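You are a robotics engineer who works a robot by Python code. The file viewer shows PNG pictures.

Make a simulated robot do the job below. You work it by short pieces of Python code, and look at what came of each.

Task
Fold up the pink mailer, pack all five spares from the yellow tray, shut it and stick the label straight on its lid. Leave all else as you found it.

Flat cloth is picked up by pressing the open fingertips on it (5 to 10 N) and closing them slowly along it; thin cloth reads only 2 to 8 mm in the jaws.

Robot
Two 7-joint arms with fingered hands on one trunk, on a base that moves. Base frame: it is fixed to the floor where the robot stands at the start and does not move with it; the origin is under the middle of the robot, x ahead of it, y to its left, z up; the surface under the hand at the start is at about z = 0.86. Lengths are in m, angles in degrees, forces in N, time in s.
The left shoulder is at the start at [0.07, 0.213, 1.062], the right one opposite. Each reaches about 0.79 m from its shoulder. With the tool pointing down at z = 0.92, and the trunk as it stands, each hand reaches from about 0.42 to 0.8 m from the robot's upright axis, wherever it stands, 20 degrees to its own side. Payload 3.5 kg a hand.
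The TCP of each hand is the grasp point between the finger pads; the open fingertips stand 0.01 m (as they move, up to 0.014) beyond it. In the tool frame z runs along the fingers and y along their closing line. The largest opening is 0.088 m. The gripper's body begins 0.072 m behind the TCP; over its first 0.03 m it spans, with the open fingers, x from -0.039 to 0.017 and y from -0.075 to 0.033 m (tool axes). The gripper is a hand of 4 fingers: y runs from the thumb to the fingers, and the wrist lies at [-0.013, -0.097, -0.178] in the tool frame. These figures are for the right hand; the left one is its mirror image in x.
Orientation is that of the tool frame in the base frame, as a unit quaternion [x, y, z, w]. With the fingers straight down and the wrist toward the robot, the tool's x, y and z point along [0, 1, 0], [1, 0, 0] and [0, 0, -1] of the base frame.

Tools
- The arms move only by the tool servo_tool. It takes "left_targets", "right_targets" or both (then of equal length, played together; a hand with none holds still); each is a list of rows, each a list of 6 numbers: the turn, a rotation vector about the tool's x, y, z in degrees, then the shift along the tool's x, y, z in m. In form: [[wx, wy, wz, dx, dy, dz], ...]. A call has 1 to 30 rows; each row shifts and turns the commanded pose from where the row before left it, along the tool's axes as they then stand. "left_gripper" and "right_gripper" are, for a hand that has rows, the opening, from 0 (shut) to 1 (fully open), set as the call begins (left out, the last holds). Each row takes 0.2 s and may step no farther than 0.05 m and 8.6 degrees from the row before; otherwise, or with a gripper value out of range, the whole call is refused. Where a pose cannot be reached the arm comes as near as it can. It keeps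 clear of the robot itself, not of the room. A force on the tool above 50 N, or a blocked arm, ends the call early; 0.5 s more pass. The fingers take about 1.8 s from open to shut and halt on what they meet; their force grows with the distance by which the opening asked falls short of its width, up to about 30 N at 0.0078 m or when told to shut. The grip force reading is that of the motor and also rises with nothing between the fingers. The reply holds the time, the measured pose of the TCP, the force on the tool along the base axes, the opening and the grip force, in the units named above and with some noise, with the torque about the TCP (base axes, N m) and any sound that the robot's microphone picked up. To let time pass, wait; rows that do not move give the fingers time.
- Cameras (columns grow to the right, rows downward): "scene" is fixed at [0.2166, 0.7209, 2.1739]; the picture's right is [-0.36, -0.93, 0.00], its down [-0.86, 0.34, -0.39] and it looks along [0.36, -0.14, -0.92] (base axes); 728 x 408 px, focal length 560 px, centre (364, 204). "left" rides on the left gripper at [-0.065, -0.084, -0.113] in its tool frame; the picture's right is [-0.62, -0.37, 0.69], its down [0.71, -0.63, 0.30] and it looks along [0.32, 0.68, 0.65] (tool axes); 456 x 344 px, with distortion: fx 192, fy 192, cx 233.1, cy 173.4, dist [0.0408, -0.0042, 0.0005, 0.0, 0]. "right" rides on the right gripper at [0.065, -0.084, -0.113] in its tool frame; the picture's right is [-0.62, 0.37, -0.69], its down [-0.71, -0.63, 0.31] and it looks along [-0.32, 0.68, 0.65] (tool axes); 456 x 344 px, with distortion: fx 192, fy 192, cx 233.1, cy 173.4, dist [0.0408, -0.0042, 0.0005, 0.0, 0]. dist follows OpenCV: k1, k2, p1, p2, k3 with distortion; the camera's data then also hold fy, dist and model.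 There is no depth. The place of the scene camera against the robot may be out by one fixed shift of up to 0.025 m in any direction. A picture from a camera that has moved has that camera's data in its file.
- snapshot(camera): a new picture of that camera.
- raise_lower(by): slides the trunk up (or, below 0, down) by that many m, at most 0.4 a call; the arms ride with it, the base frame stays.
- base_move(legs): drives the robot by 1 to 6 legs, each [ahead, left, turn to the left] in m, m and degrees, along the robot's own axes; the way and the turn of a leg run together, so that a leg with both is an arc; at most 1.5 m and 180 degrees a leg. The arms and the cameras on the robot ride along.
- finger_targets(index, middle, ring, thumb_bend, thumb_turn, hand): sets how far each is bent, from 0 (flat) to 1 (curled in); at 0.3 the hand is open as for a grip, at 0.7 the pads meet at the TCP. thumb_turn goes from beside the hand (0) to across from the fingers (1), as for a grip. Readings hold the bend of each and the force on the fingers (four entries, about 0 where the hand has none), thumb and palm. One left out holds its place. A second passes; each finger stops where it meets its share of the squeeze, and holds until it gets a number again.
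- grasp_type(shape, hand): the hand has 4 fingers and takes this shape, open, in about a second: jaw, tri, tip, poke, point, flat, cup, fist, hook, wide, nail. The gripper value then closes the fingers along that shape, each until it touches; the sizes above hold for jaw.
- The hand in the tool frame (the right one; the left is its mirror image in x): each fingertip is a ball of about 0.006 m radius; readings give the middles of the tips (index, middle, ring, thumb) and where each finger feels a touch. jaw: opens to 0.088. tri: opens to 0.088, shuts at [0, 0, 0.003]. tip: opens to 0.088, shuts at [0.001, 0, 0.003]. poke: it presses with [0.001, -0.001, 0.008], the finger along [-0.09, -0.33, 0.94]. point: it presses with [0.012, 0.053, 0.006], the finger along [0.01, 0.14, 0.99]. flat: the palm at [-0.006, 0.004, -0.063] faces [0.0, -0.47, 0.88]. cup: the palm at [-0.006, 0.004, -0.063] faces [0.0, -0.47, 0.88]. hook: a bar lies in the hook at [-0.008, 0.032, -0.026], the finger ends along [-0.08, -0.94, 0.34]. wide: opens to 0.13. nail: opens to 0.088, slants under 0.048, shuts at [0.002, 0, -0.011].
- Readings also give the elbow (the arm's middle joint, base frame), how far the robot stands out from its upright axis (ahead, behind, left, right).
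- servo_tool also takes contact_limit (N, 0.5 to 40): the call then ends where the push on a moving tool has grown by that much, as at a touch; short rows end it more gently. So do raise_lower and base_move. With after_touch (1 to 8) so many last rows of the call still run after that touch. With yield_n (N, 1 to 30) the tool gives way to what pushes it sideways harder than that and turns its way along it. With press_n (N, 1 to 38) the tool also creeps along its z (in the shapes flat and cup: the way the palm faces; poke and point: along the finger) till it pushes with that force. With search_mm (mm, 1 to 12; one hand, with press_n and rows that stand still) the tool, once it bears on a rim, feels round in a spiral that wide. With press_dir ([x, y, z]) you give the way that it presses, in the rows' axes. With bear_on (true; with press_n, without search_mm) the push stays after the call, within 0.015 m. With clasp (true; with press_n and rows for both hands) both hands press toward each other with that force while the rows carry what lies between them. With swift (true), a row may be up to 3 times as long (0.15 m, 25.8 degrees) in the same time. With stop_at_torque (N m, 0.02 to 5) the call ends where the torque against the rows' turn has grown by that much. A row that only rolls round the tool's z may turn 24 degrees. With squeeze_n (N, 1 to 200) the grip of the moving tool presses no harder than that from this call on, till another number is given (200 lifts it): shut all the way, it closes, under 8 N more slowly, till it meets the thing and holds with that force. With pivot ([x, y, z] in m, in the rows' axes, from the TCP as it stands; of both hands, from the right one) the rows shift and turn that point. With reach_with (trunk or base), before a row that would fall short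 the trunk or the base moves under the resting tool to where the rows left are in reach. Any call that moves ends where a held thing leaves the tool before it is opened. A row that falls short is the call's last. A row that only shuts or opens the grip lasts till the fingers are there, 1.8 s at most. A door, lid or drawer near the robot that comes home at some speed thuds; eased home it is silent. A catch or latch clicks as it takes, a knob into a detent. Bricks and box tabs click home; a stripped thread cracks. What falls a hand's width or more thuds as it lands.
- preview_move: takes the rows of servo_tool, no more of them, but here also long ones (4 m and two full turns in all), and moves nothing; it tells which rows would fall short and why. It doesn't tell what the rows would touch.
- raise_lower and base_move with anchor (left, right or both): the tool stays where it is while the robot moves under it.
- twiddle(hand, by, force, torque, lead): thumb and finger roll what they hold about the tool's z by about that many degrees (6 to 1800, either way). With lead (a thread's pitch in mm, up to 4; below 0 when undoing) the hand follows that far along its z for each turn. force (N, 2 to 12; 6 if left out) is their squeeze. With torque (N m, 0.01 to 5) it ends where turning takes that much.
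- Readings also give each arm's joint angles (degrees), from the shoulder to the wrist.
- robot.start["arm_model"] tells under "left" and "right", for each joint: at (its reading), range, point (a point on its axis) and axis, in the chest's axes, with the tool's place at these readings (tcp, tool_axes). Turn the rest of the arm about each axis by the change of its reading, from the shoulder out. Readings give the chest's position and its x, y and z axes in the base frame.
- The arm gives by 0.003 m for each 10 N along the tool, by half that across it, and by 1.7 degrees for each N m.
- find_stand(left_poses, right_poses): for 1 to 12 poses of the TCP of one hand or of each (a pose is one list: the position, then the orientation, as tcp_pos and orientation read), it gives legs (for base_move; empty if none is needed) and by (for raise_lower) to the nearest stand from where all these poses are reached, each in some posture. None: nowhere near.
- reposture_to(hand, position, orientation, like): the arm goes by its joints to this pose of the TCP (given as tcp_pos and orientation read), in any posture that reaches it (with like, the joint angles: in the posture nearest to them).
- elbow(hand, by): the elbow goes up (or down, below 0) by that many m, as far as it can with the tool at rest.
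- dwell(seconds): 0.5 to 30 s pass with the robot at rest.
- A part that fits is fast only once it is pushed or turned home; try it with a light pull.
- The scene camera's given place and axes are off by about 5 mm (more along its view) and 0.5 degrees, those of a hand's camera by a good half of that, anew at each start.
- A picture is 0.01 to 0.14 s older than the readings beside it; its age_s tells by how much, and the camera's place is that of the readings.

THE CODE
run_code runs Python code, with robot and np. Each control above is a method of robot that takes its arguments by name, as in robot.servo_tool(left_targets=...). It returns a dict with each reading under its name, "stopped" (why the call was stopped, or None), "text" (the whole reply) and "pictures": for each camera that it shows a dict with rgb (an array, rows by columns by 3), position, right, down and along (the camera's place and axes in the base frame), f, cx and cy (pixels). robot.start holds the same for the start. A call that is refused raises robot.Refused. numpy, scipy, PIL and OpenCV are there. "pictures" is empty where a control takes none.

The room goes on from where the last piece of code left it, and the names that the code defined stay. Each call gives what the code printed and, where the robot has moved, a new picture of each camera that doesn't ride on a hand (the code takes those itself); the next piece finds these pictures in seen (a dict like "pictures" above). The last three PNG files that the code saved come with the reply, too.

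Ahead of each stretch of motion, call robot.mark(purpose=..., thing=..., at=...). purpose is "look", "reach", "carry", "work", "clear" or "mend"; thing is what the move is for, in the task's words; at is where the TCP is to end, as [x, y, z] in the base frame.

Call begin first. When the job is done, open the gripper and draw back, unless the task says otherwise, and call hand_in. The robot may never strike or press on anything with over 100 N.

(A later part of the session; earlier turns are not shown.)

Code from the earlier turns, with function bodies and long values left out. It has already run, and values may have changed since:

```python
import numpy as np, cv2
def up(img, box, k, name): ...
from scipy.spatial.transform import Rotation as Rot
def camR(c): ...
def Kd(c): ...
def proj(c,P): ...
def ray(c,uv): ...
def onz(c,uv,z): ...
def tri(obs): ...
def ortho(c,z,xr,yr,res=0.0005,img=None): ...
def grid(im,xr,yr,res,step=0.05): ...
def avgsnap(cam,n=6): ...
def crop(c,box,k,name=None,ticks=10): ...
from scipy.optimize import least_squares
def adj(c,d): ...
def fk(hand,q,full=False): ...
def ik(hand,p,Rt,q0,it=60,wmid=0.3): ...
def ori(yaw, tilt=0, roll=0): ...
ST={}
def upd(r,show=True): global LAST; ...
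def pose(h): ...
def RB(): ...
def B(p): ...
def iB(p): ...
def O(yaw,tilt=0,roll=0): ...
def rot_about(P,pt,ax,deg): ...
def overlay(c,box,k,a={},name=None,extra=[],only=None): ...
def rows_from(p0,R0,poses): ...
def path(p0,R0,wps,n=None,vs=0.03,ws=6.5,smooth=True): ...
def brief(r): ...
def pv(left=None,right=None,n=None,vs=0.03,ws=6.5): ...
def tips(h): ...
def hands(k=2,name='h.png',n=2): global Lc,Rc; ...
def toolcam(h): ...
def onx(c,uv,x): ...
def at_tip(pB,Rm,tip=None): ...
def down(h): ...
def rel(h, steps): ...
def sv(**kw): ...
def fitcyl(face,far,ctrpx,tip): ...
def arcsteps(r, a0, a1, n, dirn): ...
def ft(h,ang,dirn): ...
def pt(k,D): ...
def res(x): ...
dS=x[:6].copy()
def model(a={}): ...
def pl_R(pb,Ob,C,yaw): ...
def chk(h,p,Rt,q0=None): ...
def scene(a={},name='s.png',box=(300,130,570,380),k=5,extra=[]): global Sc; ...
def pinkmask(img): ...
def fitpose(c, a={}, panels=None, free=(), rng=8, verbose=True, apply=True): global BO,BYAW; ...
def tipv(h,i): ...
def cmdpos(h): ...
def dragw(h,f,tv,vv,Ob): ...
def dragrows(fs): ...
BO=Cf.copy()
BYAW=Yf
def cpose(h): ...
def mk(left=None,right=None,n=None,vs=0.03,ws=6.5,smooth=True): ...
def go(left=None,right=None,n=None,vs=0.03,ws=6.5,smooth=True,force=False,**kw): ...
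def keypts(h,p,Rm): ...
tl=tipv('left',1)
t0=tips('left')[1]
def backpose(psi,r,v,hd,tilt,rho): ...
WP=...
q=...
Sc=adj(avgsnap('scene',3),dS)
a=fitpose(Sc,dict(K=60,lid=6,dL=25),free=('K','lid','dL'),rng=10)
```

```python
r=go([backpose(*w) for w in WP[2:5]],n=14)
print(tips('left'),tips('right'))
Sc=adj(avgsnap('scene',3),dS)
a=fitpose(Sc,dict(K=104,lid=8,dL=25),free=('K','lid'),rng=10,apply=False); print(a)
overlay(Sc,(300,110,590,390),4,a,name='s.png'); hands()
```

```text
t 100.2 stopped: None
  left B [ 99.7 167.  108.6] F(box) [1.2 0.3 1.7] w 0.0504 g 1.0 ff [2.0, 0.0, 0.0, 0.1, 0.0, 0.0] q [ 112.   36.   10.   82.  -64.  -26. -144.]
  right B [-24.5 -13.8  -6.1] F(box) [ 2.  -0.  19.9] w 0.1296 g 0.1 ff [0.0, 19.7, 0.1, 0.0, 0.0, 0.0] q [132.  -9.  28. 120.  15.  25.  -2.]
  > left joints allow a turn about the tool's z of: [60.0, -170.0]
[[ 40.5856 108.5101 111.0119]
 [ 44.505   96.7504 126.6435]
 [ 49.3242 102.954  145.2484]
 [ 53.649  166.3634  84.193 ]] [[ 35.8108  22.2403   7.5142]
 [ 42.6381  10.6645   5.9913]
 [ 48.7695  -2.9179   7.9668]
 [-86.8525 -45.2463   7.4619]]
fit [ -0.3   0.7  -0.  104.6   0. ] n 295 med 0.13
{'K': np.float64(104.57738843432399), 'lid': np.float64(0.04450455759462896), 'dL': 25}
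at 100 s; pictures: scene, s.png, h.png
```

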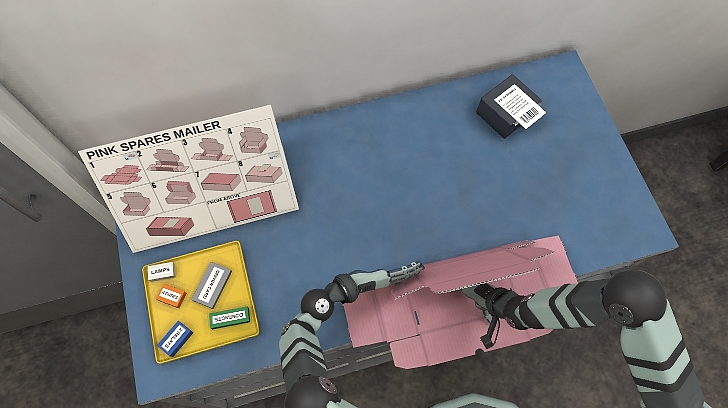

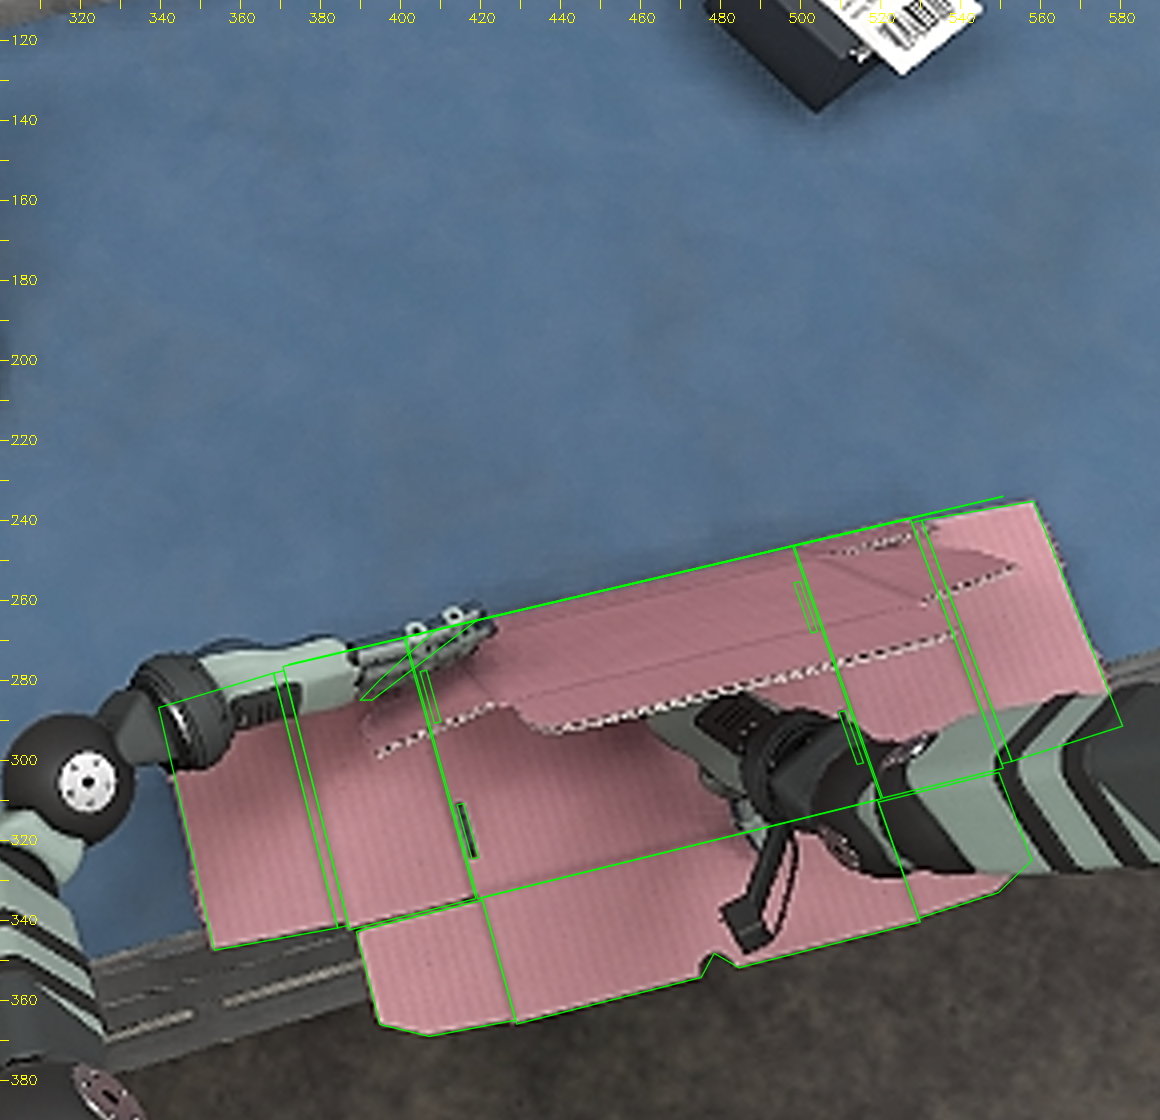

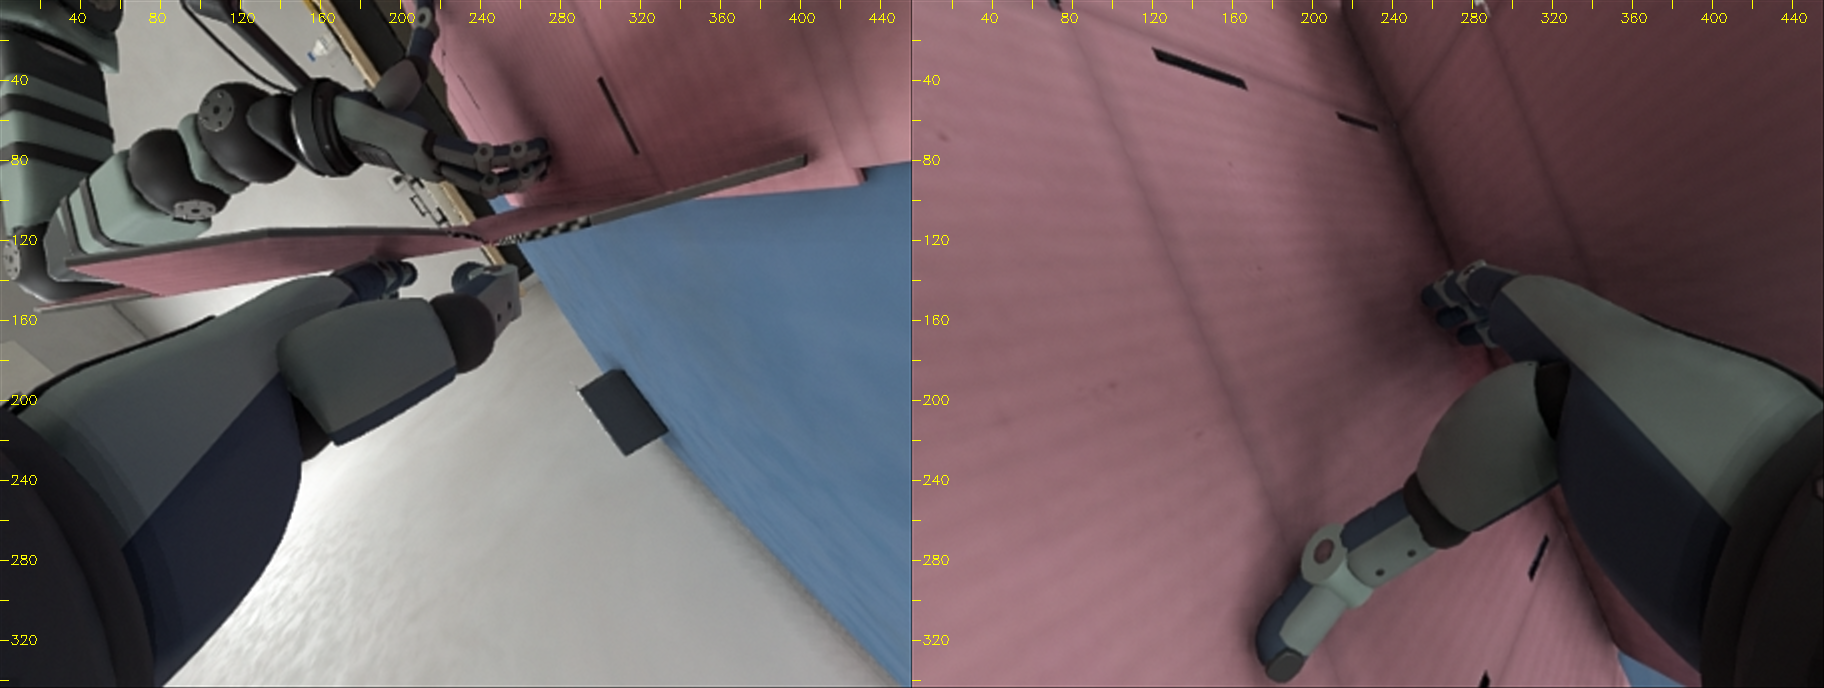

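```python
def fitang(obs,a,free,pose_free=False):
    # obs: (camera, panel, corner index, pixel)
    def r(x):
        aa=dict(a); aa.update(zip(free,x)); M=model(aa); d=np.r_[x[len(free):],0] if pose_free else 0
        return np.concatenate([proj(c,B(M[n][i]+d))[0]-np.array(uv) for c,n,i,uv in obs])
    o=least_squares(r,[a.get(k,0) for k in free]+([0,0] if pose_free else [])); aa=dict(a); aa.update(zip(free,[round(float(v),1) for v in o.x]))
    print(aa,'shift',np.round(o.x[len(free):],1),'res',np.round(o.fun,1)); return aa
sp=lambda p,k=4,o=(300,110):np.array(p)/k+o
a=fitang([(Sc,'dR',4,sp((1018,568))),(Sc,'lid',1,sp((921,604))),(Sc,'lid',0,sp((815,558))),(Sc,'lid',2,sp((505,704))),(Sc,'dL',4,sp((376,756))),(Lc,'lid',3,(243,121))],dict(K=108,lid=6,dL=15),('K','lid','dL','dR'))
robot.mark(purpose='reach',thing='left rear ear of the pink mailer',at=list(at_tip([112,168,52],O(-80,-3),tl)[0]))
Wp=[backpose(80,132,108,-92,28,52),at_tip([128,150,95],O(-84,12,0),tl),at_tip([118,168,55],O(-80,-3),tl)]
for w in Wp: print(keypts('left',*w))
r=go(Wp)
Sc=adj(avgsnap('scene',3),dS); print(tips('left'))
overlay(Sc,(300,160,590,390),5,dict(K=88,dL=10),name='s.png'); hands()
```

```text
{'K': 113.8, 'lid': 3.2, 'dL': 16.5, 'dR': 0.7} shift [] res [ 0.4 -0.1  1.4 -0.2  1.5  0.4 -1.9  0.4  0.2 -0.1 -1.8  0.6]
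{'cam': array([ 59., 309.,  80.]), 'wrist': array([ 68., 348., 174.]), 'thumb': array([ 92., 176.,  85.]), 'idx': array([ 94., 119., 117.])}
{'cam': array([ 34., 331., 154.]), 'wrist': array([109., 365., 215.]), 'thumb': array([ 76., 213.,  96.]), 'idx': array([110., 158.,  98.])}
{'cam': array([ 16., 321., 161.]), 'wrist': array([ 91., 343., 227.]), 'thumb': array([ 62., 225.,  73.]), 'idx': array([100., 174.,  60.])}
t 104.6 stopped: None
  left B [ 93.8 255.2  45.7] F(box) [ 0.4  0.1 -0.1] w 0.0501 g 0.0 ff [0.0, 0.1, 0.0, 0.0, 0.0, 0.0] q [116.  24.   7.  61. -30. -56. -77.]
  right B [-24.5 -13.8  -6.3] F(box) [ 2.   0.2 19.2] w 0.1296 g 0.0 ff [0.1, 19.3, 0.0, 0.0, 0.1, 0.1] q [132.  -9.  28. 120.  15.  25.  -2.]
  > left joints allow a turn about the tool's z of: [40.0, -180.0]
[[ 97.7374 172.8714  62.2569]
 [118.0252 167.9987  56.3652]
 [135.1826 177.5333  61.1154]
 [ 62.5901 225.5287  75.0437]]
at 105 s; pictures: scene, s.png, h.png
```

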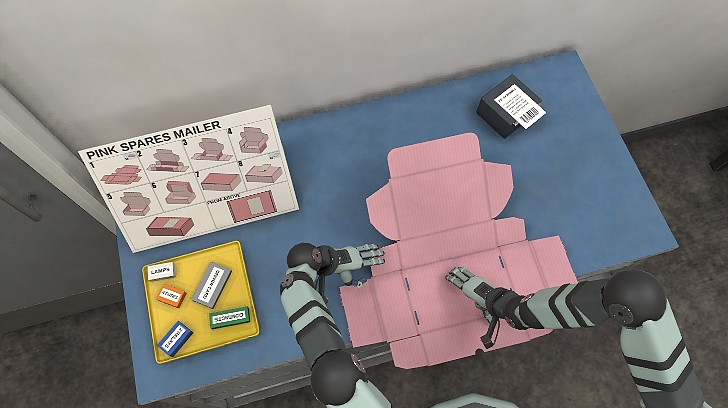

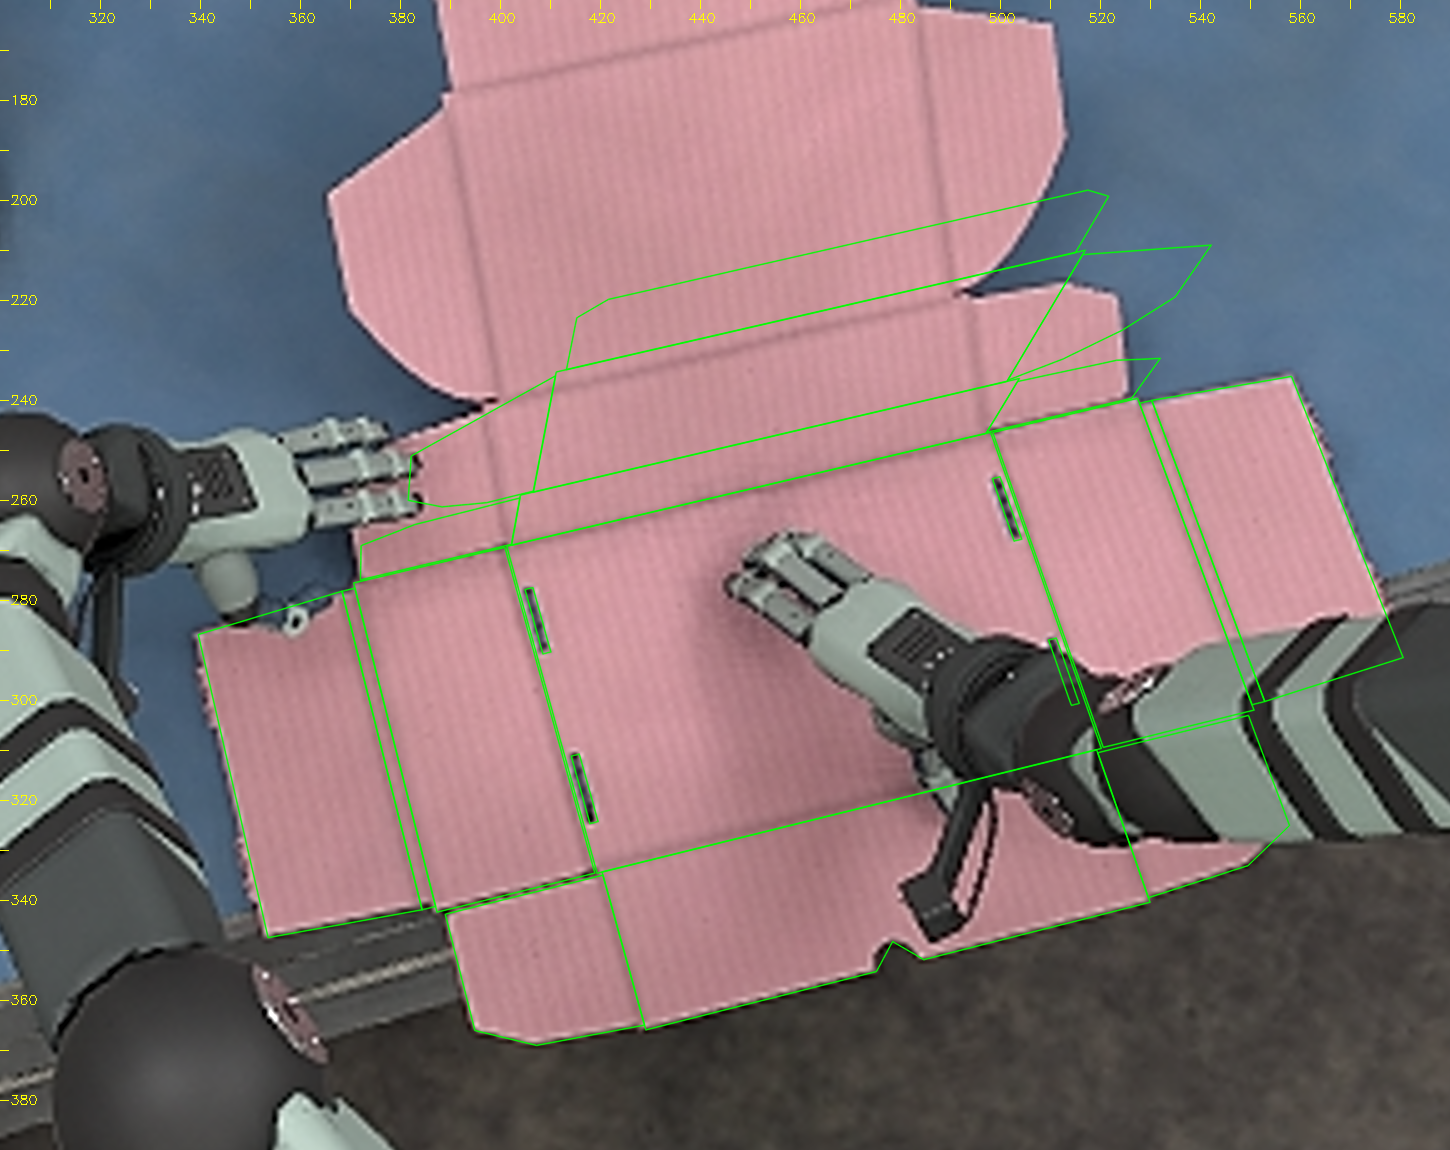

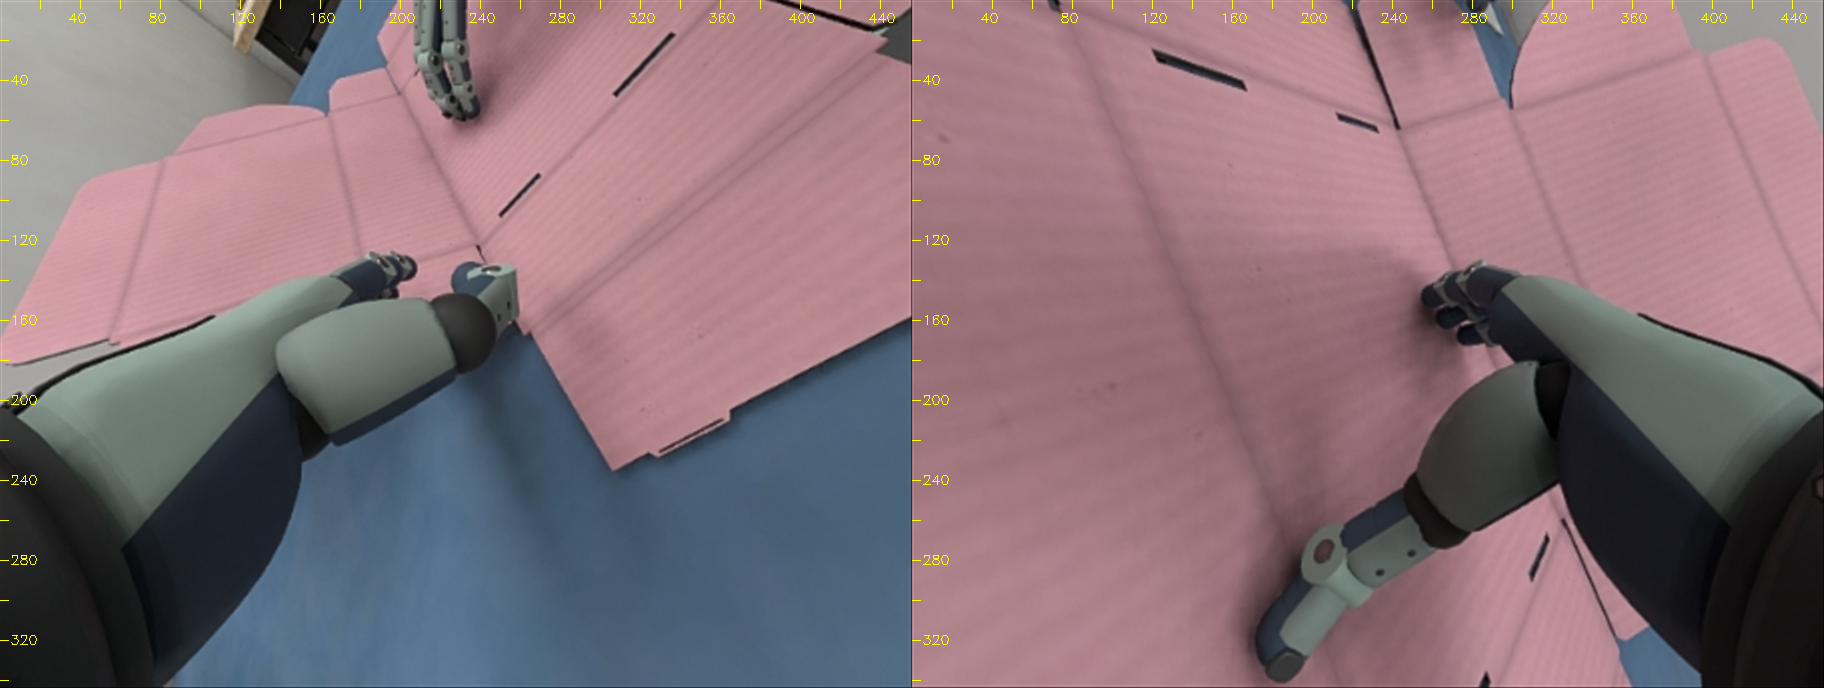

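```python
a=fitpose(Sc,dict(K=37,lid=-2,dL=10),free=('K','lid','dL','eKL'),rng=6); print(a)
robot.mark(purpose='reach',thing='back wall and side panel of the pink mailer',at=list(at_tip([200,110,70],O(-70,12),tl)[0]))
tr=tipv('right',1)
Lw=[at_tip([125,215,64],O(-78,2),tl),at_tip([190,215,62],O(-68,10),tl)]
Rw=[at_tip([38,-5,30],O(25,-3),tr),at_tip([35,-200,30],O(22,-5),tr),at_tip([38,-240,6],O(20,-6),tr)]
r=go(Lw,Rw)
r=sv(right_targets=[[0]*6]*5,press_n=14,press_dir=down('right'),bear_on=True)
r=upd(robot.finger_targets(hand='left',thumb_bend=0.0,thumb_turn=1.0),False); print(ST['left_fingertips'],ST['left_bend'])
print(tips('left'),tips('right'))
Sc=adj(avgsnap('scene',3),dS); a=fitpose(Sc,a,free=('K','lid','dL'),rng=6); print(a)
hands()
```

```text
fit [ 0.6  1.  -0.  41.  -4.9 14.7 -1.2] n 136 med 0.29
BO [0.4201 0.3761 0.863 ] yaw -8.14
{'K': np.float64(41.03038713377903), 'lid': np.float64(-4.928174957786905), 'dL': np.float64(14.716592262782124), 'eKL': np.float64(-1.2472131191668232)}
t 108.0 stopped: None
  left B [150.2 290.6  32.8] F(box) [-0.6 -0.1  0.8] w 0.0501 g 0.1 ff [0.0, 0.1, 0.0, 0.0, 0.0, 0.1] q [ 93.  32.  36.  31. -25. -68. -75.]
  right B [ -28.5 -257.1    9. ] F(box) [-0.3 -0.5  0.6] w 0.1296 g 0.0 ff [0.0, 0.1, 0.0, 0.0, 0.0, 0.1] q [143.  26.  -2. 126.   2.   9. -39.]
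  > left joints allow a turn about the tool's z of: [0.0, -160.0]
  > right joints allow a turn about the tool's z of: [250.0, -190.0]
t 109.3 stopped: None
  left B [147.8 289.9  32.5] F(box) [ 0.3 -0.5  0.1] w 0.0501 g 0.1 ff [0.1, 0.1, 0.0, 0.0, 0.1, 0.0] q [ 92.  32.  36.  30. -25. -68. -75.]
  right B [ -29.3 -256.8    3.7] F(box) [-4.7 -3.  13.6] w 0.1296 g 0.1 ff [0.0, 13.4, 0.0, 0.0, 0.1, 0.1] q [141.  26.  -2. 126.   1.  12. -40.]
  > right joints allow a turn about the tool's z of: [250.0, -190.0]
[[-0.0099, 0.0808, -0.0211], [0.0093, 0.0893, -0.0157], [0.0278, 0.0825, -0.0201], [-0.0014, -0.0653, -0.0061]] [0.0, 0.0, 0.0, 0.03, 0.95]
[[169.0357 217.3275  65.5831]
 [190.3255 215.9593  61.7206]
 [204.638  229.8614  64.8404]
 [123.4797 351.29    25.3197]] [[  36.6002 -227.7922    7.0232]
 [  41.7205 -240.7454    3.9728]
 [  46.7305 -254.2158    7.5125]
 [ -91.7125 -280.7441   25.2628]]
fit [-0.2  0.2  0.  41.3 -5.5 14.9] n 138 med 0.29
BO [0.4199 0.3763 0.863 ] yaw -8.14
{'K': np.float64(41.33365995190642), 'lid': np.float64(-5.53614813009779), 'dL': np.float64(14.916071117225977), 'eKL': np.float64(-1.2472131191668232)}
at 111 s; pictures: scene, h.png
```

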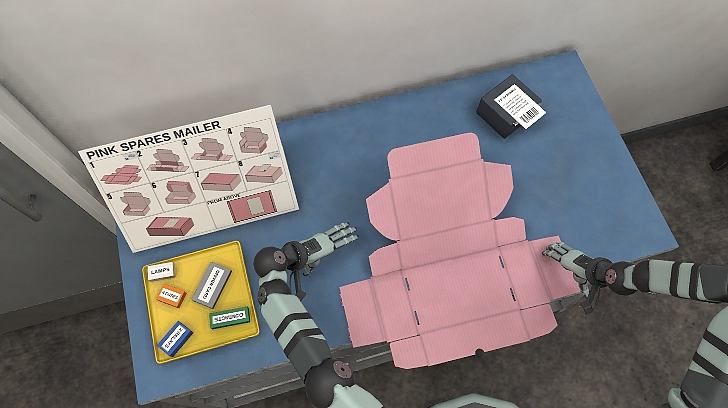

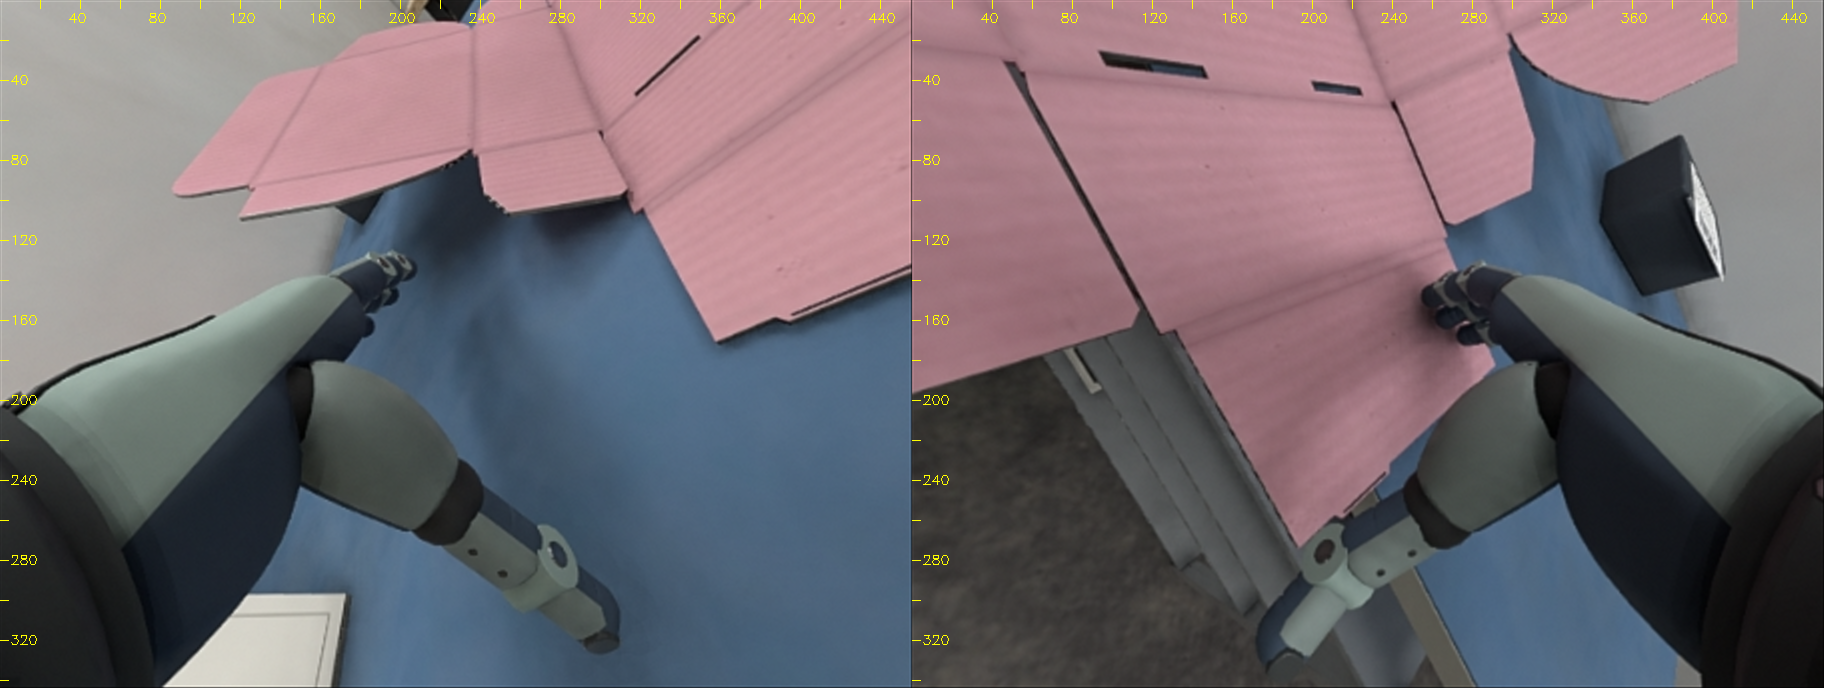

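```python
a=fitang([(Lc,'lid',2,(125,93.5)),(Lc,'lid',3,(236,75)),(Lc,'eKL',2,(253.5,105.5)),(Lc,'eKL',1,(313.5,95)),(Lc,'dL',4,(120.5,108.5)),(Lc,'K',3,(300,65.5))],dict(K=40,lid=-3,dL=15),('K','lid','dL','eKL'),True)
tl=tipv('left',1)
WP=[(30,130,150,-68,11,0),(42,135,108,-70,16,0),(65,130,100,-82,22,0),(90,120,98,-90,24,0),(110,115,98,-92,22,0),(135,108,98,-90,12,0),(160,105,96,-86,-2,0),(174,104,96,-84,-8,0)]
q=None
for w in WP:
    p,Rm=backpose(*w); print(w,keypts('left',p,Rm)); q=chk('left',p,Rm,q)
robot.mark(purpose='work',thing='pre-fold the back wall of the pink mailer',at=list(backpose(*WP[-1])[0]))
r=go([backpose(*w) for w in WP[:5]])
for i in range(2):
    r=upd(robot.dwell(seconds=2),False); print(r['time'],np.round(np.array(ST['left_ft_force'])@RB(),2),ST['left_finger forces'])
print(tips('left'))
Sc=adj(avgsnap('scene',3),dS); overlay(Sc,(300,160,590,390),5,dict(K=115,lid=3,dL=20),name='s.png'); hands()
```

```text
{'K': 37.9, 'lid': 0.5, 'dL': 13.7, 'eKL': 6.4} shift [-1.2 -5.2] res [ 0.1 -0.1 -0.1  0.5  1.2 -0.5  0.4  0.4  0.6 -0.3 -1.1  0.7]
(30, 130, 150, -68, 11, 0) {'cam': array([ 55., 297., 127.]), 'wrist': array([117., 350., 189.]), 'thumb': array([128., 285.,  26.]), 'idx': array([173., 151.,  69.])}
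l [ 97.  28.  29.  41. -29. -57. -69.] err 0.000 0.0 margin 39
(42, 135, 108, -70, 16, 0) {'cam': array([ 46., 264., 136.]), 'wrist': array([109., 320., 195.]), 'thumb': array([122., 242.,  38.]), 'idx': array([160., 111.,  93.])}
l [102.  28.  28.  51. -32. -50. -68.] err 0.000 0.0 margin 49
(65, 130, 100, -82, 22, 0) {'cam': array([ 35., 285., 143.]), 'wrist': array([108., 332., 199.]), 'thumb': array([106., 237.,  51.]), 'idx': array([116., 107., 120.])}
l [ 98.  31.  37.  48. -38. -64. -71.] err 0.000 0.0 margin 46
(90, 120, 98, -90, 24, 0) {'cam': array([  7., 296., 138.]), 'wrist': array([ 85., 334., 192.]), 'thumb': array([ 71., 235.,  48.]), 'idx': array([ 62., 108., 121.])}
l [102.  35.  34.  58. -41. -66. -75.] err 0.000 0.0 margin 43
(110, 115, 98, -92, 22, 0) {'cam': array([-25., 298., 133.]), 'wrist': array([ 54., 331., 189.]), 'thumb': array([ 36., 238.,  41.]), 'idx': array([ 23., 109., 110.])}
l [110.  36.  22.  71. -42. -59. -80.] err 0.000 0.0 margin 42
(135, 108, 98, -90, 12, 0) {'cam': array([-69., 288., 136.]), 'wrist': array([  9., 314., 196.]), 'thumb': array([ -6., 247.,  35.]), 'idx': array([-14., 107.,  80.])}
l [124.  29.   4.  89. -38. -46. -87.] err 0.000 0.0 margin 46
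(160, 105, 96, -86, -2, 0) {'cam': array([-103.,  260.,  139.]), 'wrist': array([-26., 276., 205.]), 'thumb': array([-39., 250.,  32.]), 'idx': array([-37., 103.,  42.])}
l [132.  18.  -4. 103. -30. -32. -89.] err 0.000 0.0 margin 38
(174, 104, 96, -84, -8, 0) {'cam': array([-112.,  245.,  131.]), 'wrist': array([-35., 257., 198.]), 'thumb': array([-49., 248.,  23.]), 'idx': array([-42., 102.,  17.])}
l [132.  14.  -4. 107. -25. -27. -89.] err 0.000 0.0 margin 37
t 113.7 stopped: None
  left B [ 34.8 175.5  59.2] F(box) [ 1.2  0.1 -0.6] w 0.1332 g 0.7 ff [1.0, 0.0, 0.1, 0.0, 0.0, 0.0] q [111.  35.  20.  73. -44. -58. -80.]
  right B [ -25.  -256.5    1.7] F(box) [-0.1 -0.8 12.4] w 0.1301 g 0.1 ff [0.1, 11.7, 0.0, 0.0, 0.0, 0.0] q [141.  26.  -2. 126.   1.  12. -40.]
  > left joints allow a turn about the tool's z of: [130.0, -330.0]
115.7 [1.03 0.55 0.5 ] [1.1, 0.0, 0.0, 0.1, 0.0, 0.0]
117.7 [ 1.23 -0.13  0.3 ] [1.0, 0.0, 0.0, 0.0, 0.0, 0.0]
[[ 25.6997 108.4229 109.5578]
 [ 43.5481  98.1962 106.7817]
 [ 62.316  105.512  108.2295]
 [ 37.3339 238.2242  39.9885]]
at 118 s; pictures: scene, s.png, h.png
```

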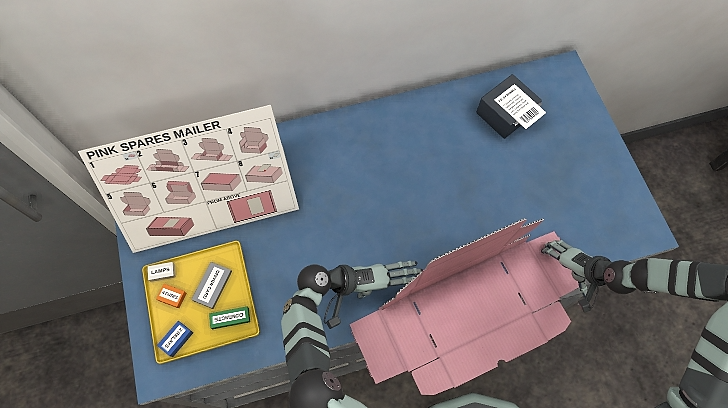

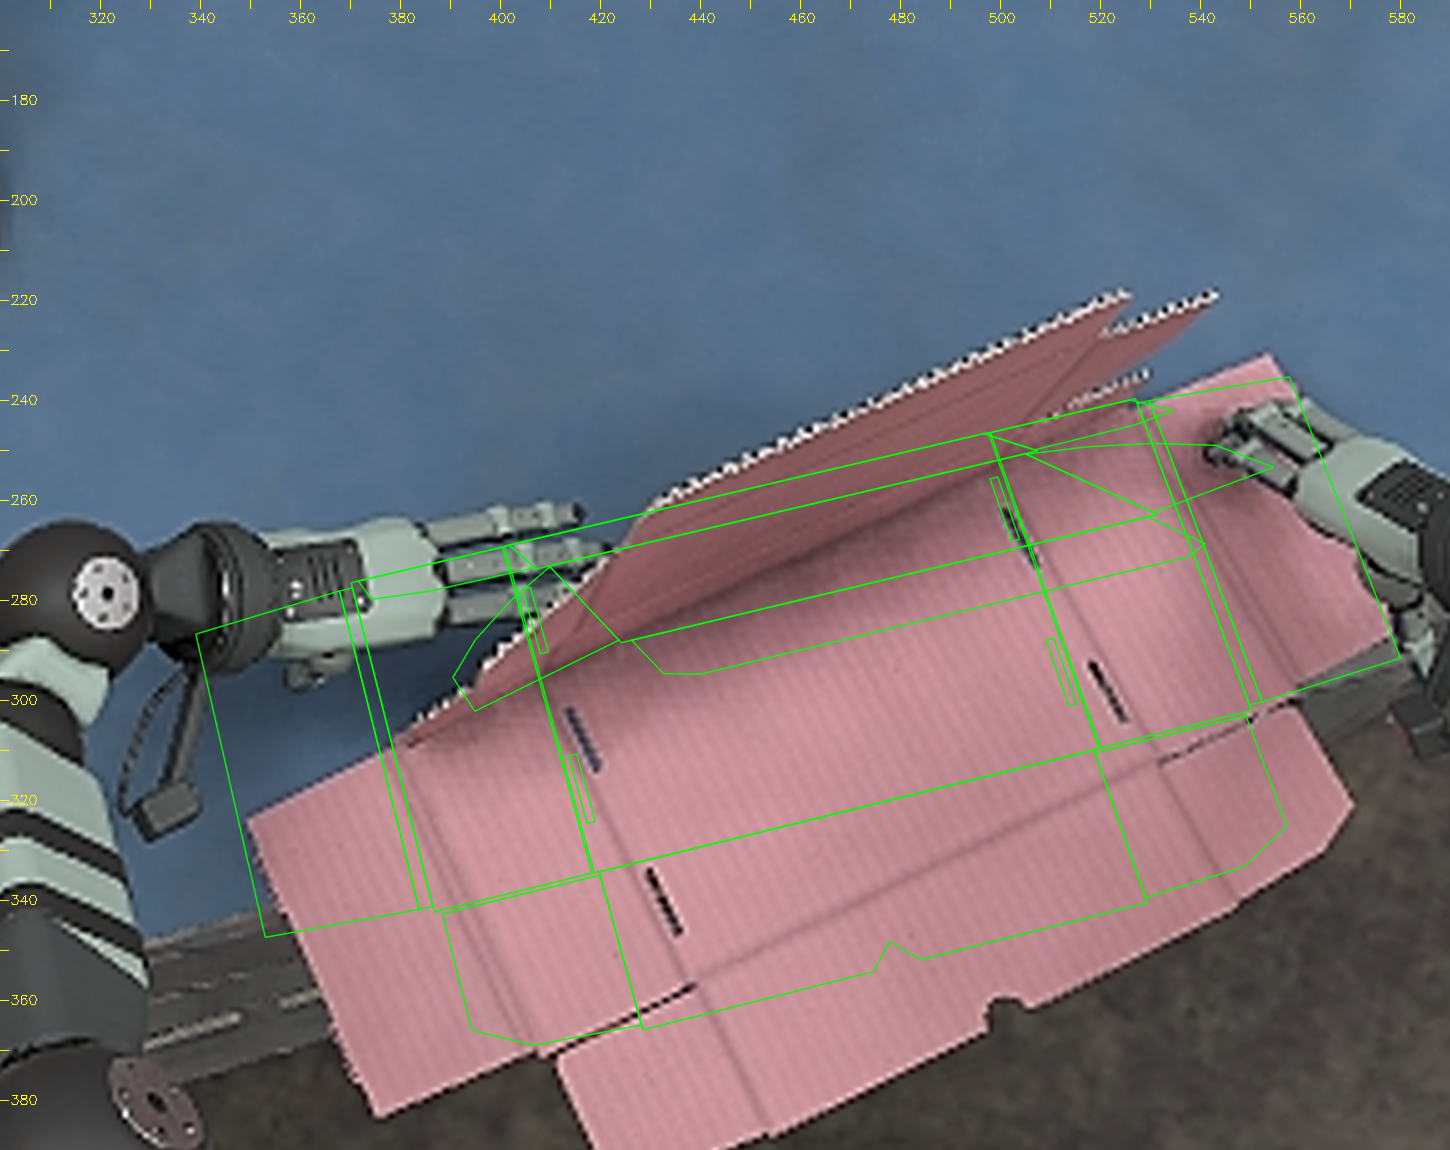

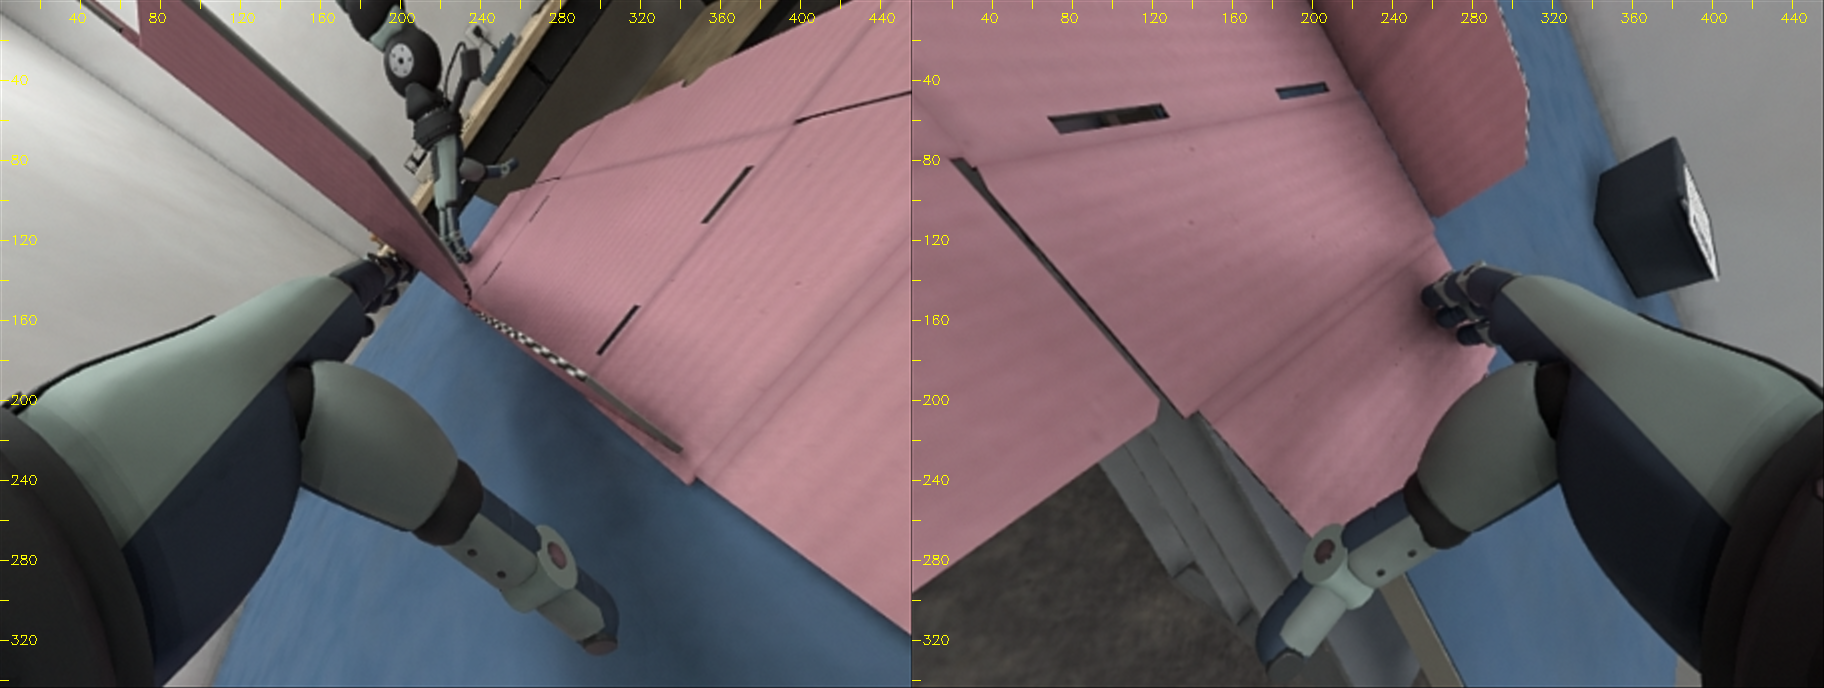

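```python
BOg,Yg=BO.copy(),BYAW
piv=B([41,-241,0]); dy=11.5
BO=piv+Rot.from_euler('z',dy,degrees=True).apply(BOg-piv); BYAW=Yg+dy
f=Sc['rgb']
def fitpts(obs,a={}):
    global BO,BYAW
    bo,by=BO.copy(),BYAW
    def r(x):
        Rz=Rot.from_euler('z',by+x[2],degrees=True).as_matrix()
        return np.concatenate([proj(c,bo+np.r_[x[:2],0]/1000+Rz@np.array(p,float)/1000)[0]-np.array(uv) for c,p,uv in obs])
    o=least_squares(r,[0,0,0]); BO=bo+np.r_[o.x[:2],0]/1000; BYAW=by+o.x[2]; print('BO',BO,BYAW,'res',np.round(o.fun,1))
s5=lambda p:np.array(p)/5+[300,160]
fitpts([(Sc,(74,281.8,0),s5((247,820))),(Sc,(-74,281.8,0),s5((378,1118))),(Sc,(74,-281.8,0),s5((1270,353))),(Sc,(-81.5,124,0),s5((696,986))),(Sc,(-81.5,-124,0),s5((1158,763)))])
a=fitang([(Sc,'dR',4,s5((1217,295))),(Sc,'T',1,s5((1125,292))),(Lc,'lid',3,(235,151))],dict(K=92,lid=3),('K','lid'))
print('pivot now',iB(piv)); 
def edge_u(v):
    e0=np.array([0.3695,0.38,0.863]); n=np.array([np.cos(np.radians(-5.5)),np.sin(np.radians(-5.5)),0]); p0=B([0,v,0]); return -((p0-e0)@n)/(RB()[:,0]@n)*1000
print([round(edge_u(v)) for v in(-245,0,245)])
overlay(Sc,(300,160,590,408),4,dict(a,dL=20),name='s.png')
```

```text
BO [0.3799 0.3687 0.863 ] 2.7709735090414176 res [ 0.  -0.1  0.3 -0.  -0.4  0.3 -0.  -0.2  0.1  0.1]
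{'K': 94.6, 'lid': -3.0} shift [] res [ 0.1 -0.5  1.9 -0.9 -0.9 -0.9]
pivot now [  34.9705 -238.7511    0.    ]
[-47, -12, 24]
at 118 s; pictures: s.png
```

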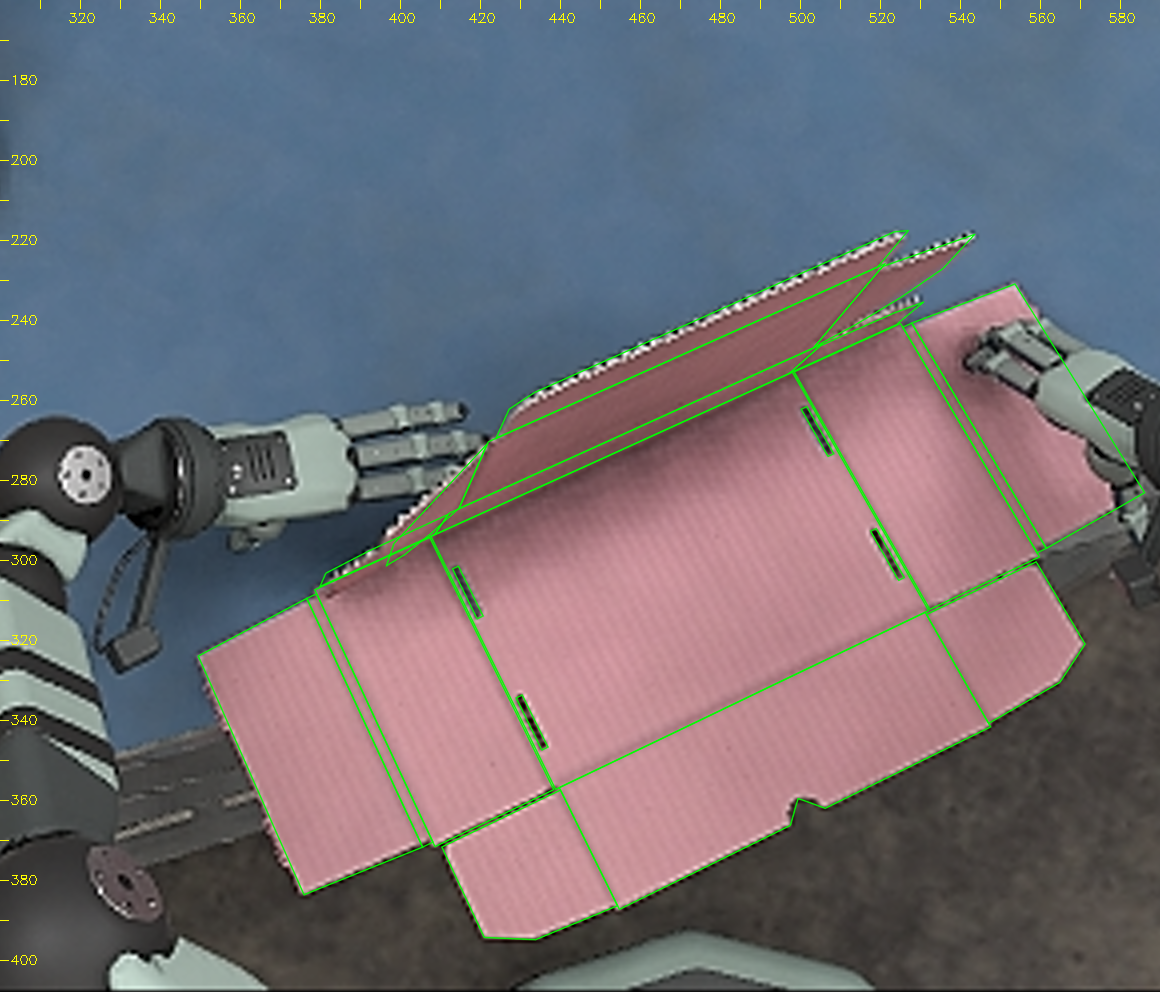

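```python
robot.mark(purpose='mend',thing='pink mailer back square on the bench',at=list(at_tip([-110,232,-10],O(-90,-10),tl)[0]))
trg=tipv('left',2)
Lw=[at_tip([140,130,105],O(-90,18),tl),at_tip([150,215,85],O(-88,8),tl),at_tip([20,238,45],O(-90,-6),tl),at_tip([-96,240,25],O(-90,-10),trg),at_tip([-96,240,-6],O(-90,-10),trg)]
for w in Lw: print(keypts('left',*w))
pv(Lw)
r=go(Lw)
print(tips('left'))
Sc=adj(avgsnap('scene',3),dS); overlay(Sc,(300,130,590,408),4,dict(K=38,dL=14),name='s.png'); hands()
```

```text
{'cam': array([ 66., 325., 144.]), 'wrist': array([144., 357., 202.]), 'thumb': array([129., 274.,  48.]), 'idx': array([122., 139., 108.])}
{'cam': array([ 69., 397., 157.]), 'wrist': array([146., 422., 220.]), 'thumb': array([134., 366.,  54.]), 'idx': array([132., 223.,  90.])}
{'cam': array([-54., 400., 160.]), 'wrist': array([ 24., 406., 226.]), 'thumb': array([  9., 393.,  52.]), 'idx': array([  2., 245.,  52.])}
{'cam': array([-189.,  388.,  145.]), 'wrist': array([-111.,  389.,  212.]), 'thumb': array([-125.,  388.,   37.]), 'idx': array([-133.,  241.,   27.])}
{'cam': array([-189.,  388.,  114.]), 'wrist': array([-111.,  389.,  181.]), 'thumb': array([-125.,  388.,    6.]), 'idx': array([-133.,  241.,   -4.])}
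rows 17
every row is in reach
left fingertips at the last pose, as now bent (base frame): [[0.237, 0.602, 0.857], [0.255, 0.597, 0.85], [0.274, 0.604, 0.855], [0.237, 0.75, 0.867]]
t 121.5 stopped: None
  left B [-122.1  323.3  -13.7] F(box) [ 0.5 -0.   0.5] w 0.1326 g 0.0 ff [0.0, 0.0, 0.0, 0.0, 0.1, 0.0] q [ 143.   24.  -36.  138.  -28.  -14. -122.]
  right B [ -31.2 -241.5    2.1] F(box) [ 5.7 -0.8 14.7] w 0.1301 g 0.1 ff [0.0, 14.3, 0.0, 0.1, 0.1, 0.0] q [141.  26.  -2. 126.   0.  13. -40.]
  > left joints allow a turn about the tool's z of: [90.0, -20.0]
[[-132.1227  239.7132   -7.0099]
 [-112.8644  232.6198  -13.4239]
 [ -94.4147  238.5469   -7.7382]
 [-123.5739  386.5926    3.4728]]
at 121 s; pictures: scene, s.png, h.png
```

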